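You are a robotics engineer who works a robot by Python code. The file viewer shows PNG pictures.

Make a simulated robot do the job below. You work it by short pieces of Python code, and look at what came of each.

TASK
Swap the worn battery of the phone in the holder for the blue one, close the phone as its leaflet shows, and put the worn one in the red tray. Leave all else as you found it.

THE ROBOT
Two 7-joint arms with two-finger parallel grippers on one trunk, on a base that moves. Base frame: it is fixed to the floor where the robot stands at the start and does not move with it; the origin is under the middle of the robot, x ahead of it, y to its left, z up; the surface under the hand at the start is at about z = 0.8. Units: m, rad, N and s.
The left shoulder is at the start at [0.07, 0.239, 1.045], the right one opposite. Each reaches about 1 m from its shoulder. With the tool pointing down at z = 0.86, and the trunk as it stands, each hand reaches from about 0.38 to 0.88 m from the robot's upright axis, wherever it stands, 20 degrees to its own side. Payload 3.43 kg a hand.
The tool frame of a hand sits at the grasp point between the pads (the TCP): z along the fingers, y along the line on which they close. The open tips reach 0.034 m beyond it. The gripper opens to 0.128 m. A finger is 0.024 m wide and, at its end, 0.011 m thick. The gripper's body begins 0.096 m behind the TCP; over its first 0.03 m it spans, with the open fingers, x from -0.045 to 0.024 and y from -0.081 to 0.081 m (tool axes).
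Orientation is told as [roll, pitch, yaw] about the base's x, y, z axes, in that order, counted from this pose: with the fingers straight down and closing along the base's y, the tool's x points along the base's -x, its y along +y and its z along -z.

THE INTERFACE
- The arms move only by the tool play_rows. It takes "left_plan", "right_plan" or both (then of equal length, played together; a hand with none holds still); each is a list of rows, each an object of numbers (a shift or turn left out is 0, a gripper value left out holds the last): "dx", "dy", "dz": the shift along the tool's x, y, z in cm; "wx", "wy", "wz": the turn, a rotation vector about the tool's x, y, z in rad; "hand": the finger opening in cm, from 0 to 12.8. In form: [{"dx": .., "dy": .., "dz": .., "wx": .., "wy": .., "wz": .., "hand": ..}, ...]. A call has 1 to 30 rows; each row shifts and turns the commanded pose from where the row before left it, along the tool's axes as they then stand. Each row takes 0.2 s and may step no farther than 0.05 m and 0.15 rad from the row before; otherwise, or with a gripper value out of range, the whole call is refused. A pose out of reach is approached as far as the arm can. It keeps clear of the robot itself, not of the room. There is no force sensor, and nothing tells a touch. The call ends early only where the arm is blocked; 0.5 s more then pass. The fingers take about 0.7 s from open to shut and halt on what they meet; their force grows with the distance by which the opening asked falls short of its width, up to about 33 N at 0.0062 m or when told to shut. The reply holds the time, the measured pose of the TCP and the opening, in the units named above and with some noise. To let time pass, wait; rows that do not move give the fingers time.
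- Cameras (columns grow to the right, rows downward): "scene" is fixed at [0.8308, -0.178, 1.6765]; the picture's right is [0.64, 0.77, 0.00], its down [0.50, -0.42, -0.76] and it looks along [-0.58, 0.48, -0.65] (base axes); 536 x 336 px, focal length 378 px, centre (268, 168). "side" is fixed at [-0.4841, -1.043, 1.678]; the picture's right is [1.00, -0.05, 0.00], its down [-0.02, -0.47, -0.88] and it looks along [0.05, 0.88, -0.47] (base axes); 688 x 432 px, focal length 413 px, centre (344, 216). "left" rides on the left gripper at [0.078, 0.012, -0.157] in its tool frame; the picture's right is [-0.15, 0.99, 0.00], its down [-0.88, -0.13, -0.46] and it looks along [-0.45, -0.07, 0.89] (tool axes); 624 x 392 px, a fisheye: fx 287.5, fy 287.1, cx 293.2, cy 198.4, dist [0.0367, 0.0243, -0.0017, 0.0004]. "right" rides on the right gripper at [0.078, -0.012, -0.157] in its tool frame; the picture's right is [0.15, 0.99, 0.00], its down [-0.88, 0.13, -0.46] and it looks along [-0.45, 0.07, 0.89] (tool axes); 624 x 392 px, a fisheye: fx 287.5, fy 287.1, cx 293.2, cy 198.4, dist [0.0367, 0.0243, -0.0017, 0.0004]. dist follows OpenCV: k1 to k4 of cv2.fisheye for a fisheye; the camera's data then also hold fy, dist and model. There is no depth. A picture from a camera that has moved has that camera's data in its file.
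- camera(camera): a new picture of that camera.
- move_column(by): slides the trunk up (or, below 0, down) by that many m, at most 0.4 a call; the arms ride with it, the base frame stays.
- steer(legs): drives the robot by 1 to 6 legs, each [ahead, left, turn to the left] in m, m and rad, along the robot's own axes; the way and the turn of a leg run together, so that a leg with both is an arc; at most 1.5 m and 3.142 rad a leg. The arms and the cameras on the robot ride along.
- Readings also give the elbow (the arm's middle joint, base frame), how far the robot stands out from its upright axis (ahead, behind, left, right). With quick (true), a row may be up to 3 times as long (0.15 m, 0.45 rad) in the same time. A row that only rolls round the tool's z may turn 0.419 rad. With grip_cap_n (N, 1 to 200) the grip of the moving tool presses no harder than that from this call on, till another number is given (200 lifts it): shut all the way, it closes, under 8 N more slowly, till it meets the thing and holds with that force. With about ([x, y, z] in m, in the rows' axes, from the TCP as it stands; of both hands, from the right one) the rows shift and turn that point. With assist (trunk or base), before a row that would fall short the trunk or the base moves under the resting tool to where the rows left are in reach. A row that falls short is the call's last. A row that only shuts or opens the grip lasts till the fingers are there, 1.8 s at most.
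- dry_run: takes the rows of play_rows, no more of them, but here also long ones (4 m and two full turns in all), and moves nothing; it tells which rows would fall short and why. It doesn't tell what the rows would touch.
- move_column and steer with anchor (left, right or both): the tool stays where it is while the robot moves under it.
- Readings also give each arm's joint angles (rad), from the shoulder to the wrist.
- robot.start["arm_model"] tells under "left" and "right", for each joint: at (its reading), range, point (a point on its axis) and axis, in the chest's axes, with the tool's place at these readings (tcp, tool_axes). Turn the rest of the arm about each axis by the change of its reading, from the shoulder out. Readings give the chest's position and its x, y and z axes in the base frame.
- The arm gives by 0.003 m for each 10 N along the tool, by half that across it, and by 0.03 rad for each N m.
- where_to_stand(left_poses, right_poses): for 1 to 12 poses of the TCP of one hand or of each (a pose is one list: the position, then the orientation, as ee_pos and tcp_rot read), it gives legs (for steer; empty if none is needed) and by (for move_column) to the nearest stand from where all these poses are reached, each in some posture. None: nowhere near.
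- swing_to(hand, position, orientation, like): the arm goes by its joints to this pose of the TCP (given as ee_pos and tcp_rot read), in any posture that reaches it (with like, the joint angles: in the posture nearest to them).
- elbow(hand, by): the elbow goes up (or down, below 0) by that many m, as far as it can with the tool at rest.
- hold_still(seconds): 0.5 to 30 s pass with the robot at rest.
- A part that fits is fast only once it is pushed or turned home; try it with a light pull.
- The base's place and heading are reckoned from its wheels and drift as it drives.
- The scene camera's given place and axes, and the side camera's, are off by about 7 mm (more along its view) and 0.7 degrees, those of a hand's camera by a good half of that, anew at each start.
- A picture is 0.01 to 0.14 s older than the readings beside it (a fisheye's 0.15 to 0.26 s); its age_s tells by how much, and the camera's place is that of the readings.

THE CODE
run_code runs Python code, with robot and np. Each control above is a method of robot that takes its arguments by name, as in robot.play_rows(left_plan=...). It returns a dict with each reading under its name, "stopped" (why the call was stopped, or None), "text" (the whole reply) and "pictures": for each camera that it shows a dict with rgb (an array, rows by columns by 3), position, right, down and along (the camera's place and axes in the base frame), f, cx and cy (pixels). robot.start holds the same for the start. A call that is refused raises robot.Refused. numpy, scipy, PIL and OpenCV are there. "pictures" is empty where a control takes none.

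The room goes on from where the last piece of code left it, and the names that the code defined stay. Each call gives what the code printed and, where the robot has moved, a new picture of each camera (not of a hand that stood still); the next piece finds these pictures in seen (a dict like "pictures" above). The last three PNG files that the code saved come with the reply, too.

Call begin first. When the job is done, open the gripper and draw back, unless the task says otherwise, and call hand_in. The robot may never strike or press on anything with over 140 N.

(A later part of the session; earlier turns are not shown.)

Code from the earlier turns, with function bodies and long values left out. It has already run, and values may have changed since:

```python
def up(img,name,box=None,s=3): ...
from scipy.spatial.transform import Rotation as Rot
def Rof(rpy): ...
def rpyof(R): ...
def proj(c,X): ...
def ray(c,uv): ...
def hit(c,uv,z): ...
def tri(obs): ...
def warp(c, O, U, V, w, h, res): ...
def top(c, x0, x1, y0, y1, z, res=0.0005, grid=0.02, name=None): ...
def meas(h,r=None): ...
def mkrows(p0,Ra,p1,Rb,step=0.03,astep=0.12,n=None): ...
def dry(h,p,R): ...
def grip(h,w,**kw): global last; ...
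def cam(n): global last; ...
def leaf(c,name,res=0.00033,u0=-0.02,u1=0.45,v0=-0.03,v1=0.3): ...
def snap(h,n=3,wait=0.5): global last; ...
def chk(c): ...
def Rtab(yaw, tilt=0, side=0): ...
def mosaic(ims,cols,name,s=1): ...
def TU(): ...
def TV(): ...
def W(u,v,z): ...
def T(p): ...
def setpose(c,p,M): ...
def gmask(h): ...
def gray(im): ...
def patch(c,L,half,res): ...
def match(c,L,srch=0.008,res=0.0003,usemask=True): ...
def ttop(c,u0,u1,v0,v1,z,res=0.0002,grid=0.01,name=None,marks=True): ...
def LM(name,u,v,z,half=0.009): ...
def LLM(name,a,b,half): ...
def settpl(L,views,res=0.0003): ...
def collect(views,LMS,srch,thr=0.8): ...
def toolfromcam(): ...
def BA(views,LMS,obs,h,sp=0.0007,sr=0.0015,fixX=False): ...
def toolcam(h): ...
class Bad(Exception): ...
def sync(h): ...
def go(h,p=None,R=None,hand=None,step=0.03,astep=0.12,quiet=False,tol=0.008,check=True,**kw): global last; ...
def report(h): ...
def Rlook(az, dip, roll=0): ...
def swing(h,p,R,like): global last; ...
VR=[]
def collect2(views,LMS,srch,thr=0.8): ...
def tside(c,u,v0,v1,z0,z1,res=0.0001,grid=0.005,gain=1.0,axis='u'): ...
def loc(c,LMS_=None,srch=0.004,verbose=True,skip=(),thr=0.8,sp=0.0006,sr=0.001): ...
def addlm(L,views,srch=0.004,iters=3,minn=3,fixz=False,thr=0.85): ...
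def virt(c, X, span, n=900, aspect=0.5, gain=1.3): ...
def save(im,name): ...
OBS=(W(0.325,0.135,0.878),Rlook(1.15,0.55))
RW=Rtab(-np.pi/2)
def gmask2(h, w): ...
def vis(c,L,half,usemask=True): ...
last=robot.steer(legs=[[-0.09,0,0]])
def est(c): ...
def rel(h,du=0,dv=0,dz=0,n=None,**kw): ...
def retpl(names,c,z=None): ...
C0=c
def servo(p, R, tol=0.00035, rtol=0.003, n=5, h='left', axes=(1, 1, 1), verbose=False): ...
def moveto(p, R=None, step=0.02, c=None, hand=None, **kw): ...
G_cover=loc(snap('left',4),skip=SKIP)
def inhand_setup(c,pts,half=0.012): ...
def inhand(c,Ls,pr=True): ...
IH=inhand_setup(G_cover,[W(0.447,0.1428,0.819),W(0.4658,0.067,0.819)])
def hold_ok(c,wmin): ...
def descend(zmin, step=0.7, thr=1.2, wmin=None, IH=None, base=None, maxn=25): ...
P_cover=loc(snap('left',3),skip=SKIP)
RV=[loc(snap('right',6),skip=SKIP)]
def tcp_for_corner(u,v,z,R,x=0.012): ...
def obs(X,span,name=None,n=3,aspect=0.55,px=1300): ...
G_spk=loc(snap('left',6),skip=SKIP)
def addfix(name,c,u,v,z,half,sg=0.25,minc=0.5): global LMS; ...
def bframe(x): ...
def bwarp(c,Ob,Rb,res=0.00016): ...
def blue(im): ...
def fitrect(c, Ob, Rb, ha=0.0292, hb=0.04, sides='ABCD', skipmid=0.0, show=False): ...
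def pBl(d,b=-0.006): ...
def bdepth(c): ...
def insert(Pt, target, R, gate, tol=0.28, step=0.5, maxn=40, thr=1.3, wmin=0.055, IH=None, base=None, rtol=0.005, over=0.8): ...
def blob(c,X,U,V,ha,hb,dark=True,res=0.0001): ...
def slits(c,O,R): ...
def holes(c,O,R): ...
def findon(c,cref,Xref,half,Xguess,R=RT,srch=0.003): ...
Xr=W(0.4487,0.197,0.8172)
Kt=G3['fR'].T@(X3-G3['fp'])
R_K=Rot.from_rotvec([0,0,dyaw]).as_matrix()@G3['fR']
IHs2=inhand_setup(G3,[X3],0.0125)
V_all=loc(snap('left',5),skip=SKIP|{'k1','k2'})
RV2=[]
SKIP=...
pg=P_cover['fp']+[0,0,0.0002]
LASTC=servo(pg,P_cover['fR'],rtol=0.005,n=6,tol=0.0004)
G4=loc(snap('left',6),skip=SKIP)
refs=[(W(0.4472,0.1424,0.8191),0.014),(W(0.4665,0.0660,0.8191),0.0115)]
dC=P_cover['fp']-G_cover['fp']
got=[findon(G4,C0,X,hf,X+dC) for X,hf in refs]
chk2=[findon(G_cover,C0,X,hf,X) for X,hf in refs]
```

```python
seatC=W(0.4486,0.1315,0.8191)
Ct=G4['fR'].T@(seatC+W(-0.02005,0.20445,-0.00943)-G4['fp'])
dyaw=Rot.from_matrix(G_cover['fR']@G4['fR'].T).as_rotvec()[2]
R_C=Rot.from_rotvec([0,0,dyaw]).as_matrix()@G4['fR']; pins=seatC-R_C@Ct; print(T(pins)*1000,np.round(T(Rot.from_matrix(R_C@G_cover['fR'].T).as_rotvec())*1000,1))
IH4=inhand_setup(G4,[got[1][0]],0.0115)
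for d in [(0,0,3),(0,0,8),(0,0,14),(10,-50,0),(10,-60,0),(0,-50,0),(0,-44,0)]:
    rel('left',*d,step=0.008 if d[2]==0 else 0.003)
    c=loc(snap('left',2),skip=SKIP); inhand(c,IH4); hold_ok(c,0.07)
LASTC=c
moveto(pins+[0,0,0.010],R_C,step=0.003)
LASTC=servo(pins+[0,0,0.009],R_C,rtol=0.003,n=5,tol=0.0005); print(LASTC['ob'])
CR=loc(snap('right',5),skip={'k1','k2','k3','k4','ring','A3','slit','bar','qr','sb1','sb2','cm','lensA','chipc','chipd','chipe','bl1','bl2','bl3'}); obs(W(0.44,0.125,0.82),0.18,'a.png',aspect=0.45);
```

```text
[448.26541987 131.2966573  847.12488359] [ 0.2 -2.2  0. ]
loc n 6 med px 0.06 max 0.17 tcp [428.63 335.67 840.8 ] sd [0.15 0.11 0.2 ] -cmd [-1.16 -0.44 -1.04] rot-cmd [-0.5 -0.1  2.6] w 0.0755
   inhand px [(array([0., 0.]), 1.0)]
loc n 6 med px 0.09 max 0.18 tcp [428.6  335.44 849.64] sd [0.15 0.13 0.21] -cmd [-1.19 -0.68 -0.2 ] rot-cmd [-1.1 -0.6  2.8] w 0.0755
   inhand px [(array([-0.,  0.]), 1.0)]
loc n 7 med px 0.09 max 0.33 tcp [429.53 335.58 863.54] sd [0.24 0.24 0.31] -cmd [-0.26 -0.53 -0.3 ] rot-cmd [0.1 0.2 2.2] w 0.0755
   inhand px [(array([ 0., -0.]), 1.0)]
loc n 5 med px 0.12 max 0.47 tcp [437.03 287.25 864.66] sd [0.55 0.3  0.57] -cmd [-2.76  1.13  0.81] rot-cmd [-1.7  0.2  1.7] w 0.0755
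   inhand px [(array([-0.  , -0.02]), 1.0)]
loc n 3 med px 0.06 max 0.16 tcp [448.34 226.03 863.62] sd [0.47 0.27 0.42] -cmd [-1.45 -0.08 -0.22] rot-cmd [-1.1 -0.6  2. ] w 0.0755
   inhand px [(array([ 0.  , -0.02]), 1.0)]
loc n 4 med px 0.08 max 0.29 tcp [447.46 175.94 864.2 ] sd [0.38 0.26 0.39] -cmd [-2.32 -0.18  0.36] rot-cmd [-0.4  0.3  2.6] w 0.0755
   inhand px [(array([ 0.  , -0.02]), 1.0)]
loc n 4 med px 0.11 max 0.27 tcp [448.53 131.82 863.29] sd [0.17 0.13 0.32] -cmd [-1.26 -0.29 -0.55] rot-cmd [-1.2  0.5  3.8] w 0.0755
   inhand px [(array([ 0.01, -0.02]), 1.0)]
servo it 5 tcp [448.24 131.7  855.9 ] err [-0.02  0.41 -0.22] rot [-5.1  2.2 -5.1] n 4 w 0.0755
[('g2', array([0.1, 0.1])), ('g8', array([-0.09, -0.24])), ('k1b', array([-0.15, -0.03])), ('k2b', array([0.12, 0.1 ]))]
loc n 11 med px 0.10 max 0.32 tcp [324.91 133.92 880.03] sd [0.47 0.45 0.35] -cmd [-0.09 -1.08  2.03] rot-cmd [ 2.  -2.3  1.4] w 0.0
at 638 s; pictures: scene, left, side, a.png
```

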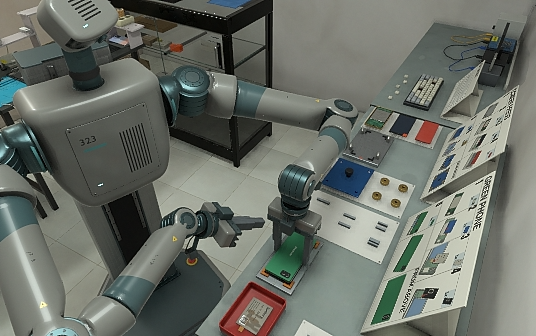

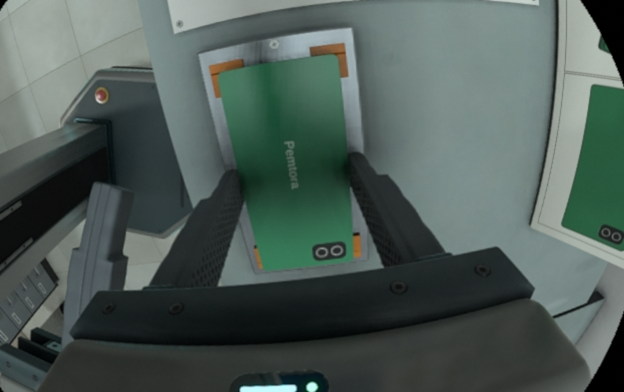

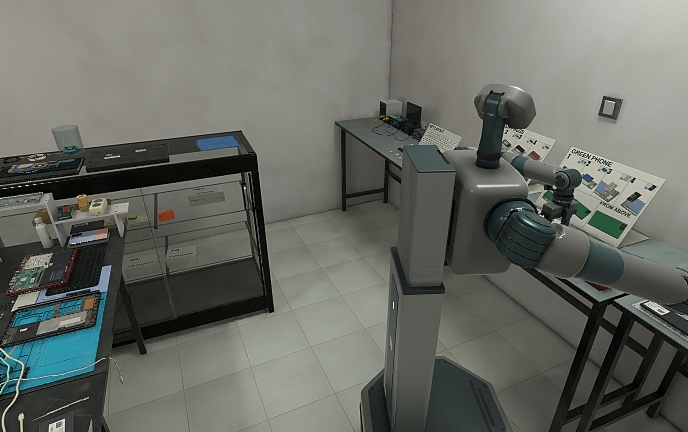

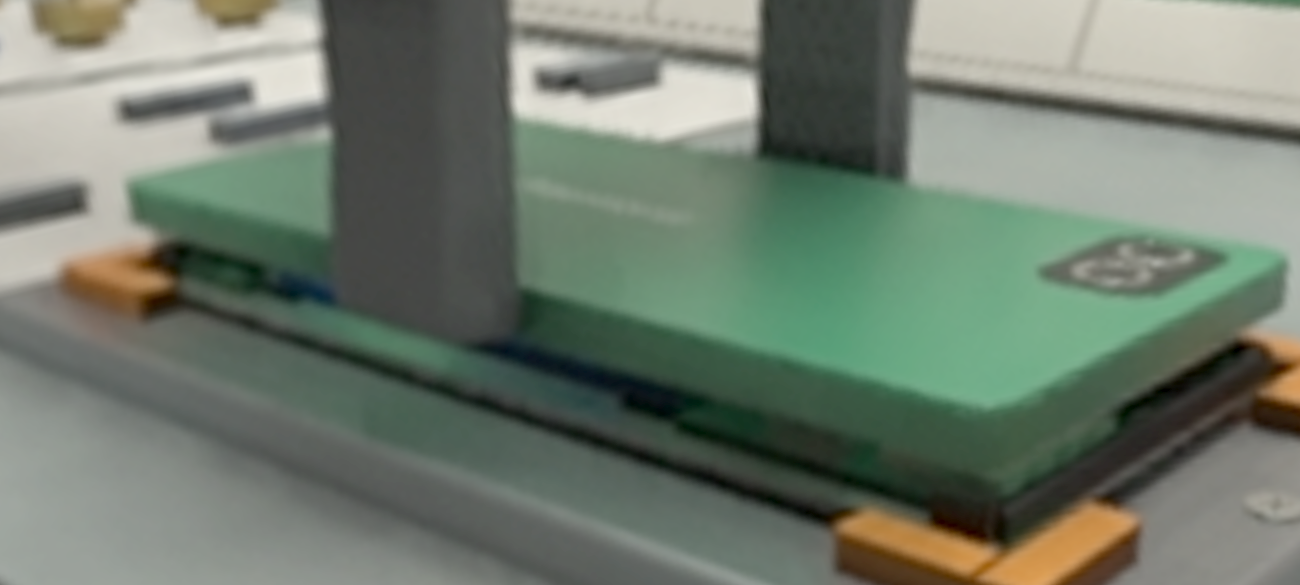

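```python
SKIP-={'A3'}
LASTC=insert(Ct,seatC,R_C,gate=4.3,tol=0.36,IH=IH4,wmin=0.07,rtol=0.0035,step=0.6,maxn=45)
obs(W(0.44,0.125,0.82),0.18,'a.png',aspect=0.45);
```

```text
0 err [-0.16  0.46  9.24] rot [-4.7  2.8 -5.5] lag 0.00 n 5 [ 0.01 -0.03]
1 err [-0.43  0.17  8.12] rot [-4.3  2.4 -5.5] lag -0.26 n 5 [ 0.01 -0.03]
2 err [-0.12  0.1   7.99] rot [-1.6 -3.9  3.8] lag 0.00 n 5 [ 0.01 -0.03]
3 err [0.12 0.23 6.69] rot [-0.1 -4.3  2.8] lag -0.47 n 5 [ 0.01 -0.03]
4 err [ 0.01 -0.31  6.57] rot [ 2.3  1.4 -3.6] lag 0.00 n 5 [ 0.01 -0.03]
5 err [-0.31  0.61  6.19] rot [ 2.8  0.6 -3.8] lag 0.23 n 5 [ 0.01 -0.03]
6 err [ 0.46 -0.17  4.97] rot [ 3.7  1.  -4.1] lag -0.40 n 5 [ 0.01 -0.03]
7 err [-0.61  0.02  4.83] rot [1.8 3.6 5.2] lag -0.53 n 5 [ 0.02 -0.03]
8 err [0.45 0.55 5.61] rot [-5.5 -0.5  5.2] lag 0.24 n 5 [ 0.02 -0.03]
9 err [-0.75 -0.72  4.46] rot [ 0.3 -0.  -1.2] lag -0.31 n 5 [ 0.01 -0.03]
10 err [ 0.27 -0.18  4.02] rot [ 0.9 -0.4 -1.2] lag -0.74 n 5 [ 0.01 -0.03]
11 err [ 0.27 -0.19  4.01] rot [ 0.9 -0.2 -1.3] lag -0.15 n 5 [ 0.02 -0.03]
12 err [ 0.47 -0.17  2.9 ] rot [ 1.9 -0.1 -0.4] lag -0.67 n 5 [ 0.02 -0.03]
13 err [ 0.44 -0.22  2.88] rot [ 1.7 -0.2 -0.6] lag -0.09 n 5 [ 0.01 -0.03]
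14 err [-0.33  0.04  2.26] rot [-3.7  0.5 -0.1] lag -0.10 n 5 [ 0.03 -0.03]
15 err [-0.36  0.03  2.07] rot [-3.9 -0.1  0.2] lag 0.31 n 5 [ 0.03 -0.03]
16 err [-0.24 -0.04  1.91] rot [-2.9  3.3  0.3] lag 0.74 n 5 [ 0.02 -0.03]
17 err [-0.16  0.    1.76] rot [-2.2  2.8  0.5] lag 1.20 n 5 [ 0.02 -0.03]
18 err [-0.13  0.01  1.71] rot [-2.   2.9  0.5] lag 1.75 n 5 [ 0.03 -0.03]
at 657 s; pictures: scene, left, side, a.png
```

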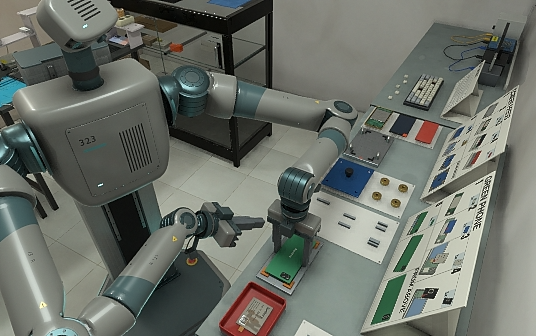

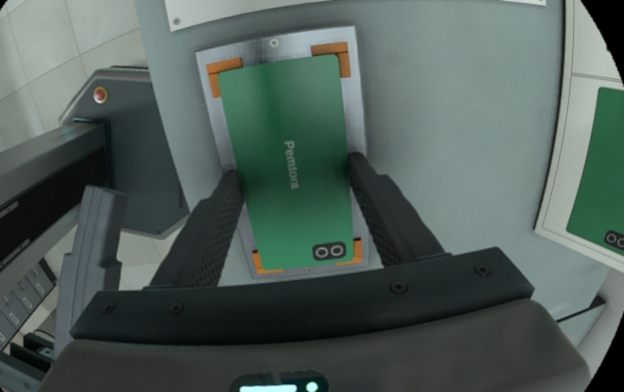

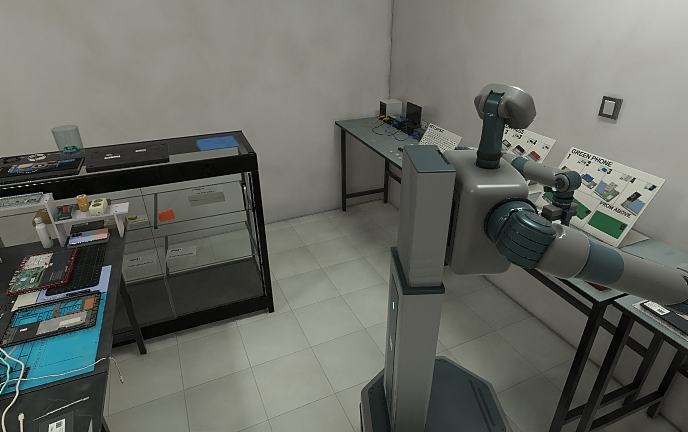

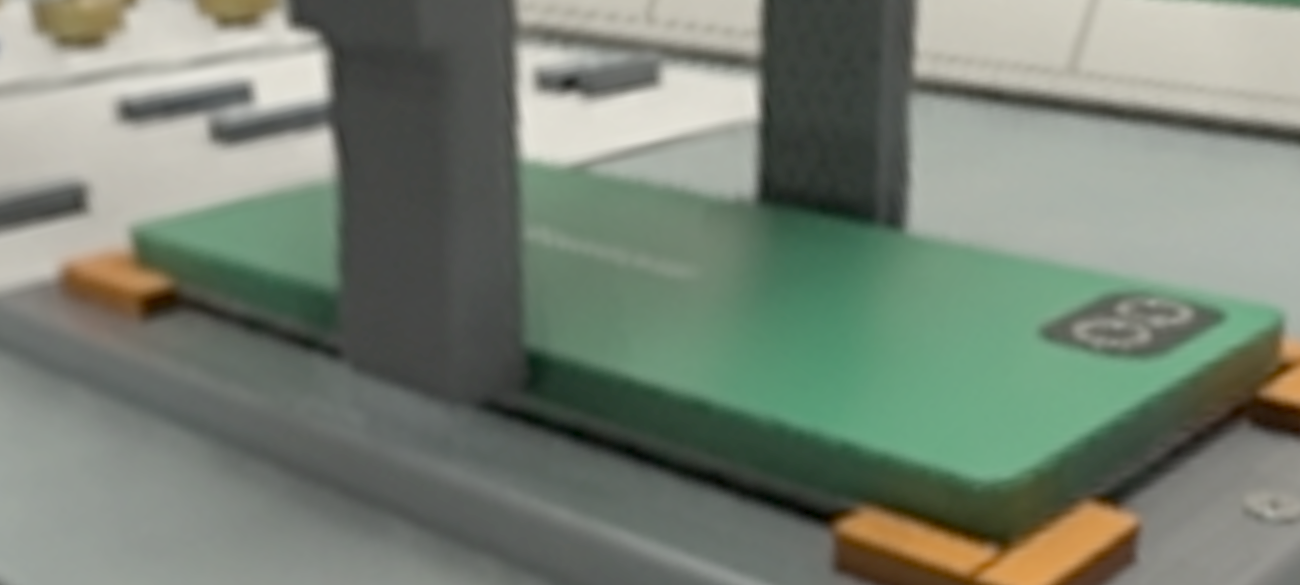

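```python
for i in range(10):
    rel('left',dz=-0.7)
    c=loc(snap('left',2),skip=SKIP,verbose=False); e=T(c['fp']+c['fR']@Ct-seatC)*1000; off=(c['fp'][2]-c['cmd'][0][2])*1000
    print(i,np.round(e,2),'lag %.2f'%off,np.round(T(Rot.from_matrix(c['fR']@R_C.T).as_rotvec())*1000,1),inhand(c,IH4,False),c['w'])
    if (e[2]<0.3 and off>3.5) or off>7: break
LASTC=c
obs(W(0.44,0.125,0.82),0.18,'a.png',aspect=0.45);
```

```text
0 [-0.22  0.02  0.07] lag 0.44 [-2.5  0.4  0.5] [(array([ 0.03, -0.04]), 1.0)] 0.0755
1 [ 0.08 -0.46 -0.24] lag 0.83 [-1.1  4.4  0.1] [(array([ 0.03, -0.14]), 0.98)] 0.0755
2 [ 0.08 -0.47 -0.26] lag 1.51 [-1.1  3.1  0.4] [(array([-0.  , -0.18]), 0.98)] 0.0755
3 [ 0.07 -0.51 -0.24] lag 2.24 [-1.6  2.4  0.6] [(array([-0.04, -0.2 ]), 0.98)] 0.0755
4 [ 0.11 -0.61 -0.23] lag 2.94 [-1.6  2.   1.2] [(array([-0.09, -0.24]), 0.98)] 0.0755
5 [ 0.12 -0.75 -0.41] lag 3.46 [-0.7 -0.   2.2] [(array([-0.14, -0.29]), 0.99)] 0.0755
6 [ 0.07 -0.77 -0.51] lag 4.06 [-0.7 -1.1  2.3] [(array([-0.15, -0.3 ]), 0.98)] 0.0755
at 662 s; pictures: scene, side, a.png
```

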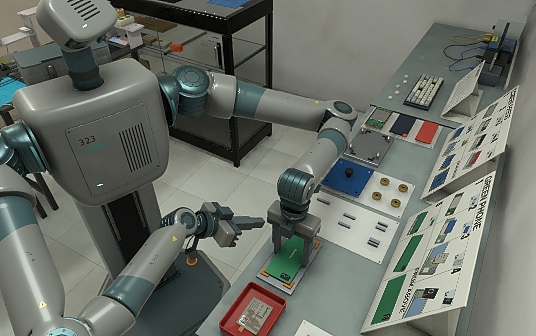

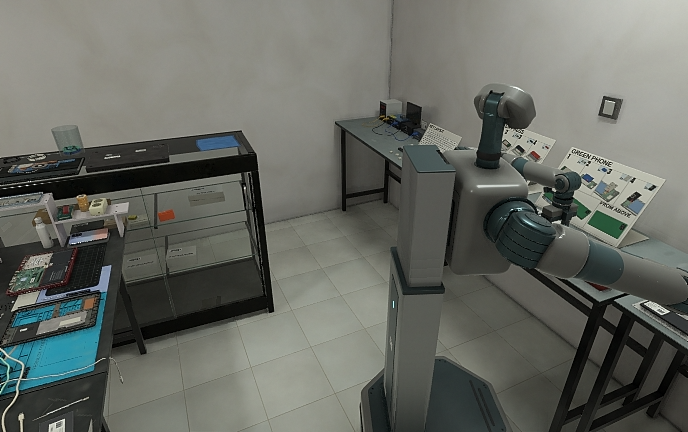

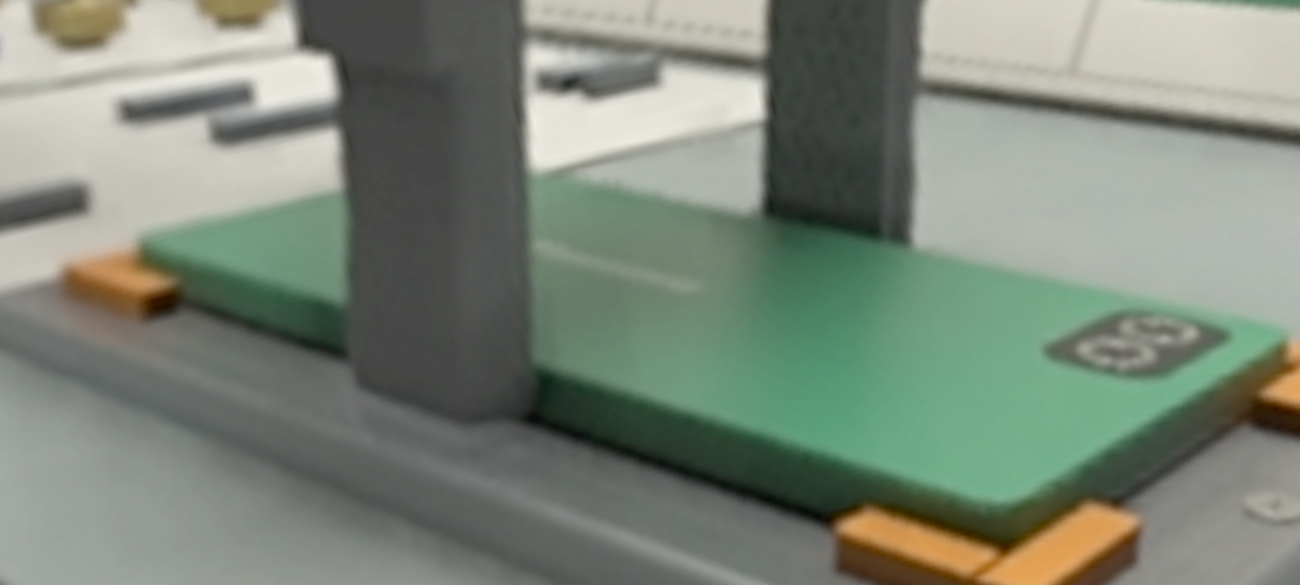

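```python
for dz in(2.5,1.8,0.7,0.6):
    rel('left',dz=dz)
    c=loc(snap('left',2),skip=SKIP,verbose=False); e=T(c['fp']+c['fR']@Ct-seatC)*1000; off=(c['fp'][2]-c['cmd'][0][2])*1000
    print(np.round(e,2),'lag %.2f'%off,inhand(c,IH4,False),c['w'])
rel('left',dz=-2.2); c=loc(snap('left',2),skip=SKIP)
grip('left',8.6,grip_cap_n=200)
rel('left',dz=16,step=0.004)
V_end=loc(snap('left',6),skip=SKIP)
for X,hf in refs:
    Y,q=findon(V_end,C0,X,hf,X); print('cover vs original',np.round(T(Y-X)*1000,2),round(q,2))
rel('left',dz=30)
go('left',W(0.50,0.24,0.95),RW,hand=12.8,quiet=True)
cr=loc(snap('right',6),skip={'k1','k2','k3','k4','ring','slit','bar','qr','sb1','sb2','cm','lensA','chipc','chipd','chipe','bl1','bl2','bl3','pgA','pgB'})
mosaic([tside(x,0.4107,0.05,0.21,0.803,0.828,gain=1.8) for x in (VR[-1],cr)],1,'b.png')
save(virt(cr,W(0.44,0.125,0.818),0.2,1400,0.45),'a.png')
```

```text
[ 0.08 -0.78 -0.51] lag 1.56 [(array([-0.15, -0.3 ]), 0.98)] 0.0755
[ 0.06 -0.76 -0.5 ] lag -0.23 [(array([-0.15, -0.3 ]), 0.98)] 0.0755
[ 0.06 -0.76 -0.51] lag -0.94 [(array([-0.14, -0.31]), 0.98)] 0.0755
[ 0.06 -0.77 -0.53] lag -1.56 [(array([-0.15, -0.31]), 0.98)] 0.0755
loc n 5 med px 0.05 max 0.77 tcp [448.31 130.58 846.67] sd [0.16 0.18 0.25] -cmd [-1.6  -0.91  0.71] rot-cmd [-7.2  3.7  6.5] w 0.0755
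left uvz [450.8 132.5 844.6] err mm [ 0.8  1.  -1.4] rot err [ 1.  4. -1.] grip 0.0864 q [ 1.12  0.96 -1.26  2.22  1.32 -1.67 -0.04] t 667.6
loc n 5 med px 0.13 max 0.62 tcp [449.14 131.58 861.5 ] sd [0.15 0.18 0.23] -cmd [-0.76  0.08 -0.46] rot-cmd [ 0.3  4.2 -0.7] w 0.0864
cover vs original [ 0.08 -0.28  0.  ] 0.97
cover vs original [ 0.1  -0.18  0.  ] 0.97
loc n 13 med px 0.09 max 0.35 tcp [324.78 133.75 879.97] sd [0.47 0.47 0.36] -cmd [-0.22 -1.25  1.97] rot-cmd [ 2.  -2.1  1.4] w 0.0
at 672 s; pictures: scene, left, side, b.png, a.png
```

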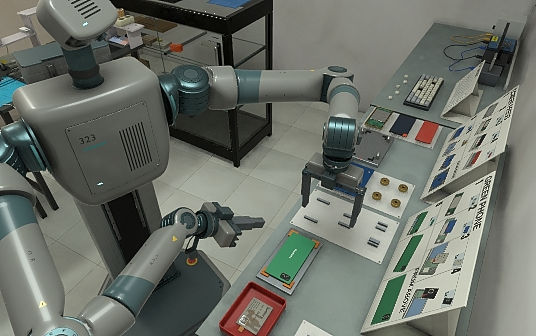

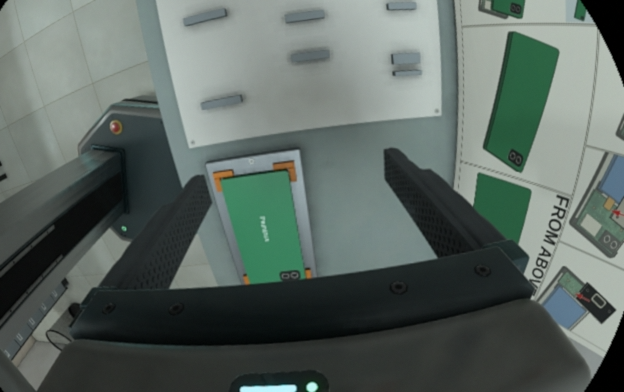

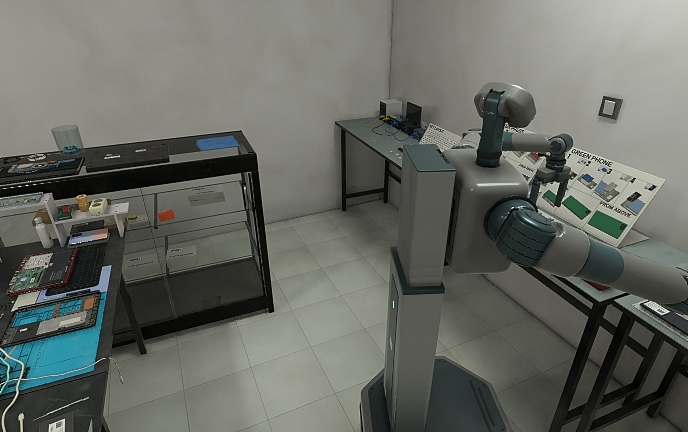

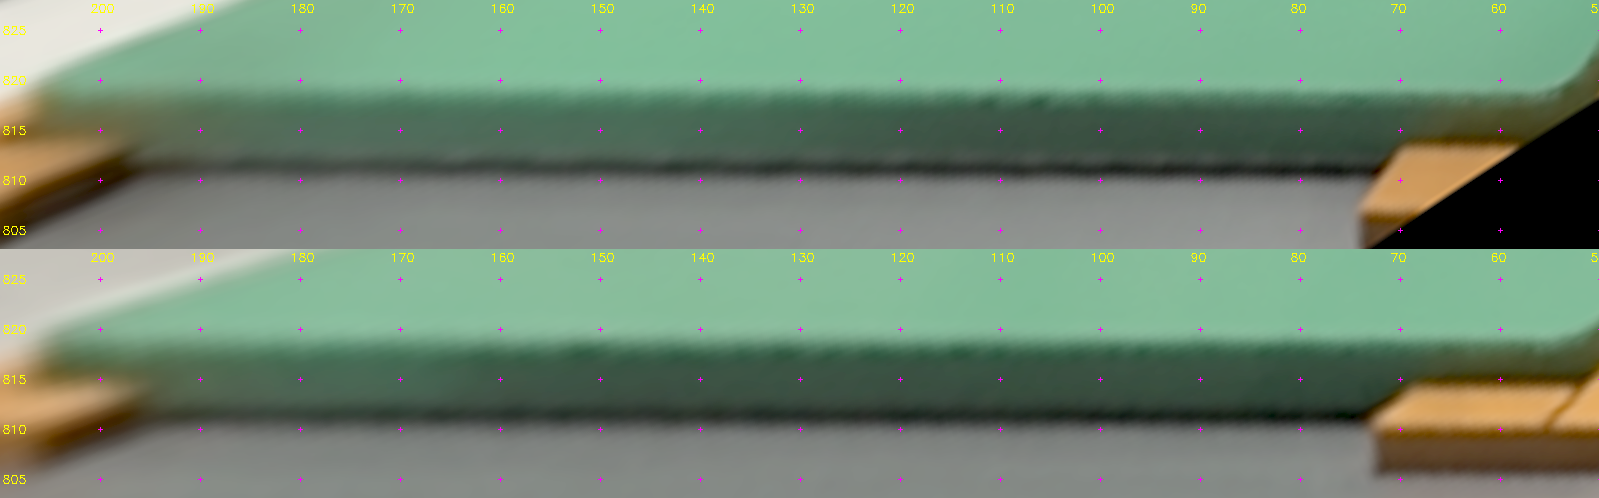

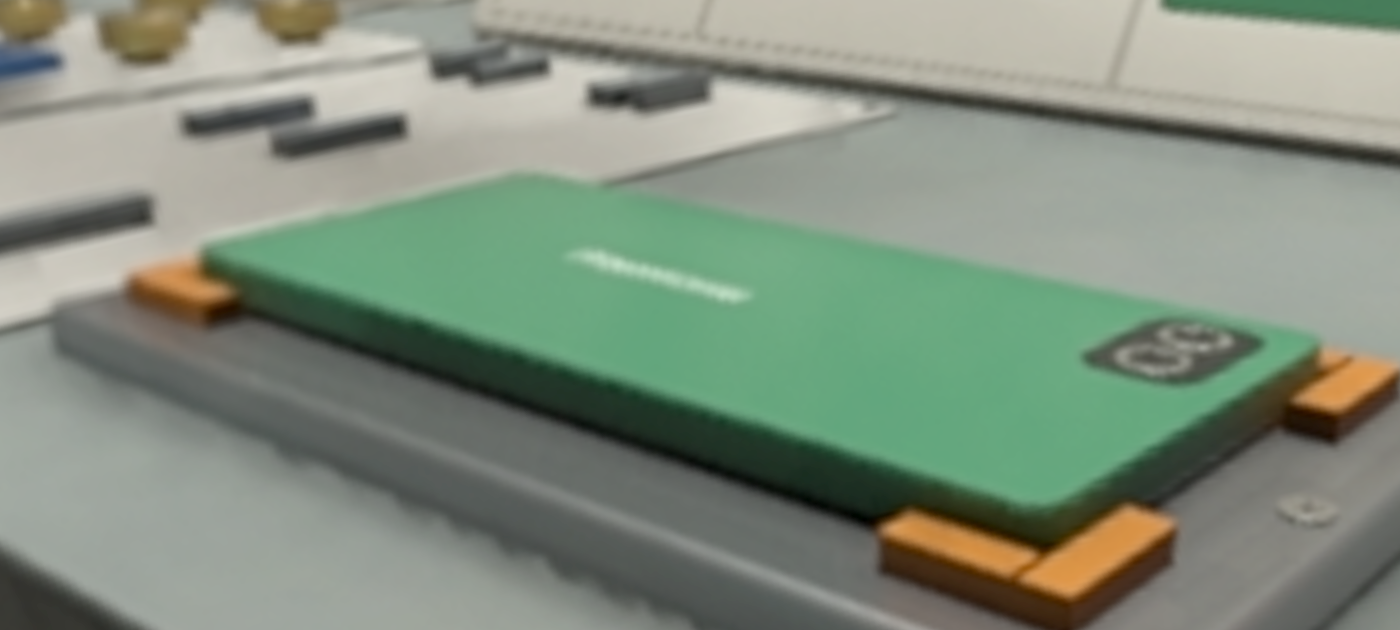

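```python
go('left',W(0.50,0.36,1.02),RW,quiet=True)
go('right',W(0.36,0.08,0.97),Rlook(1.0,0.9),quiet=True)
go('right',W(0.47,-0.06,1.02),Rtab(0.3),hand=12.8)
c=loc(snap('right',4),skip={'k1','k2','k3','k4','ring','slit','bar','qr','sb1','sb2','cm','lensA','chipc','chipd','chipe','bl1','bl2','bl3','pgA','pgB','cvl','cvt','bq','bt','bu'})
ttop(c,0.37,0.68,-0.16,0.45,0.805,0.00045,0.02,'a.png',marks=False)
go('right',W(0.42,-0.16,1.06),Rtab(0))
print(last['left_grip_width'],last['right_grip_width'])
```

```text
right uvz [ 470.5  -60.4 1020.7] err mm [ 0.5 -0.4  0.7] rot err [ 2.  5. -1.] grip 0.1277 q [ 1.9   0.06 -1.76  1.57  1.9  -1.41  0.82] t 677.3
loc n 8 med px 0.13 max 0.45 tcp [ 470.02  -60.33 1020.12] sd [0.38 0.29 0.39] -cmd [ 0.02 -0.33  0.12] rot-cmd [-2.2  2.3 -3.8] w 0.1277
right uvz [ 419.5 -160.2 1060.9] err mm [-0.5 -0.2  0.9] rot err [-4. -5.  3.] grip 0.1277 q [ 2.    0.32 -1.77  1.81  1.94 -1.42  1.09] t 679.9
0.128 0.1277
at 680 s; pictures: scene, right, left, side, a.png
```

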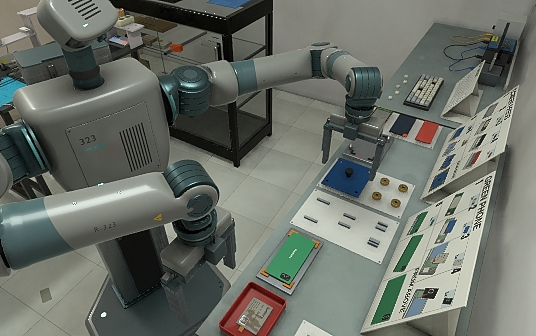

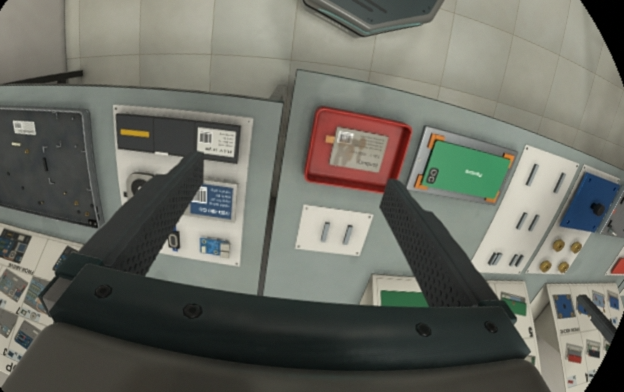

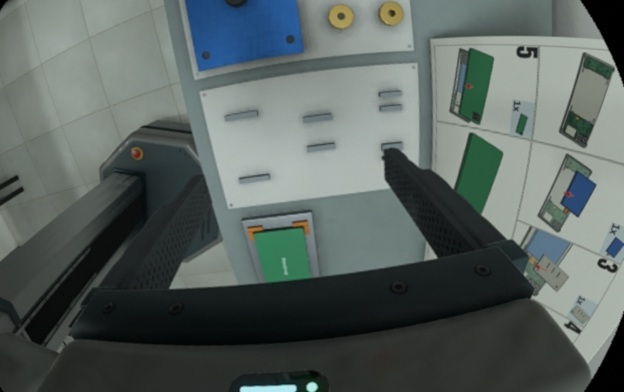

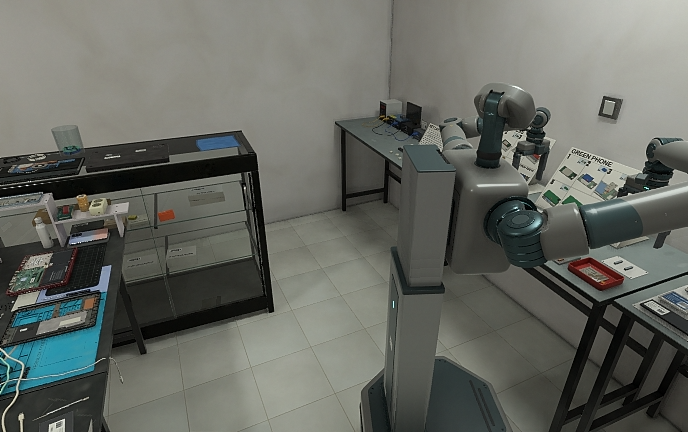

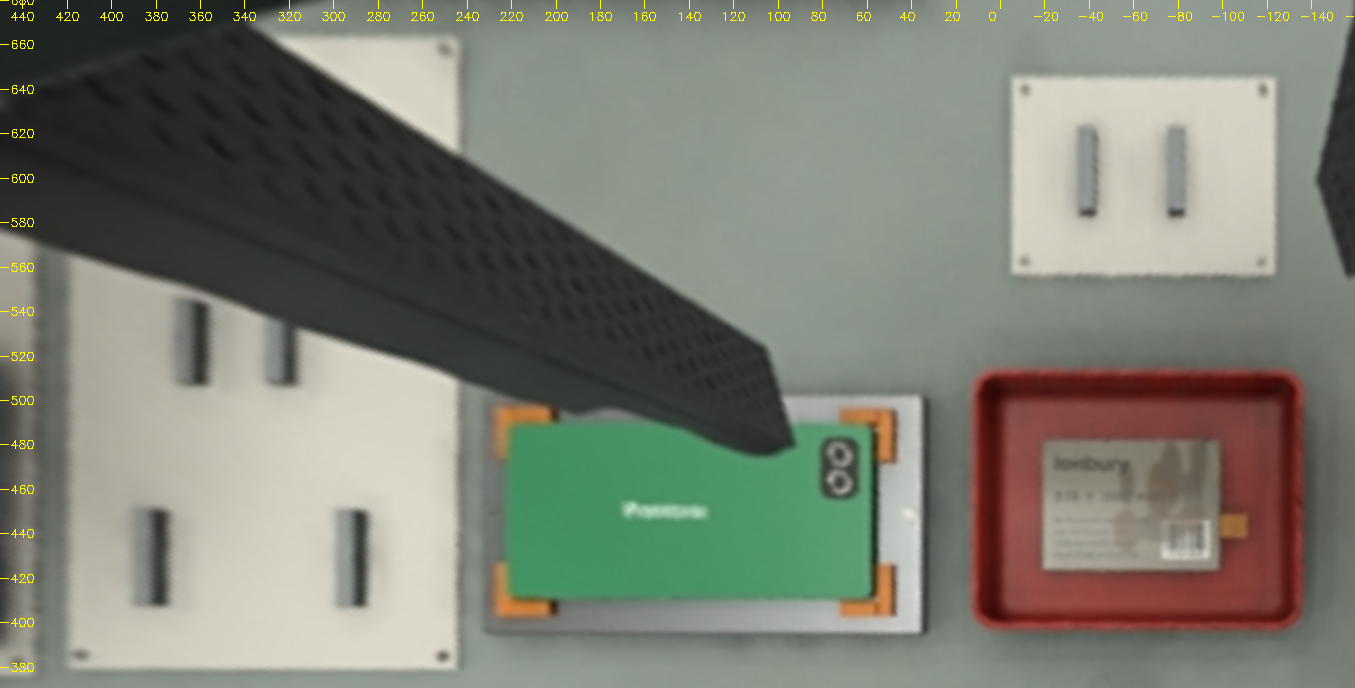

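Request:
hand_in()

```text
Handed in.
```

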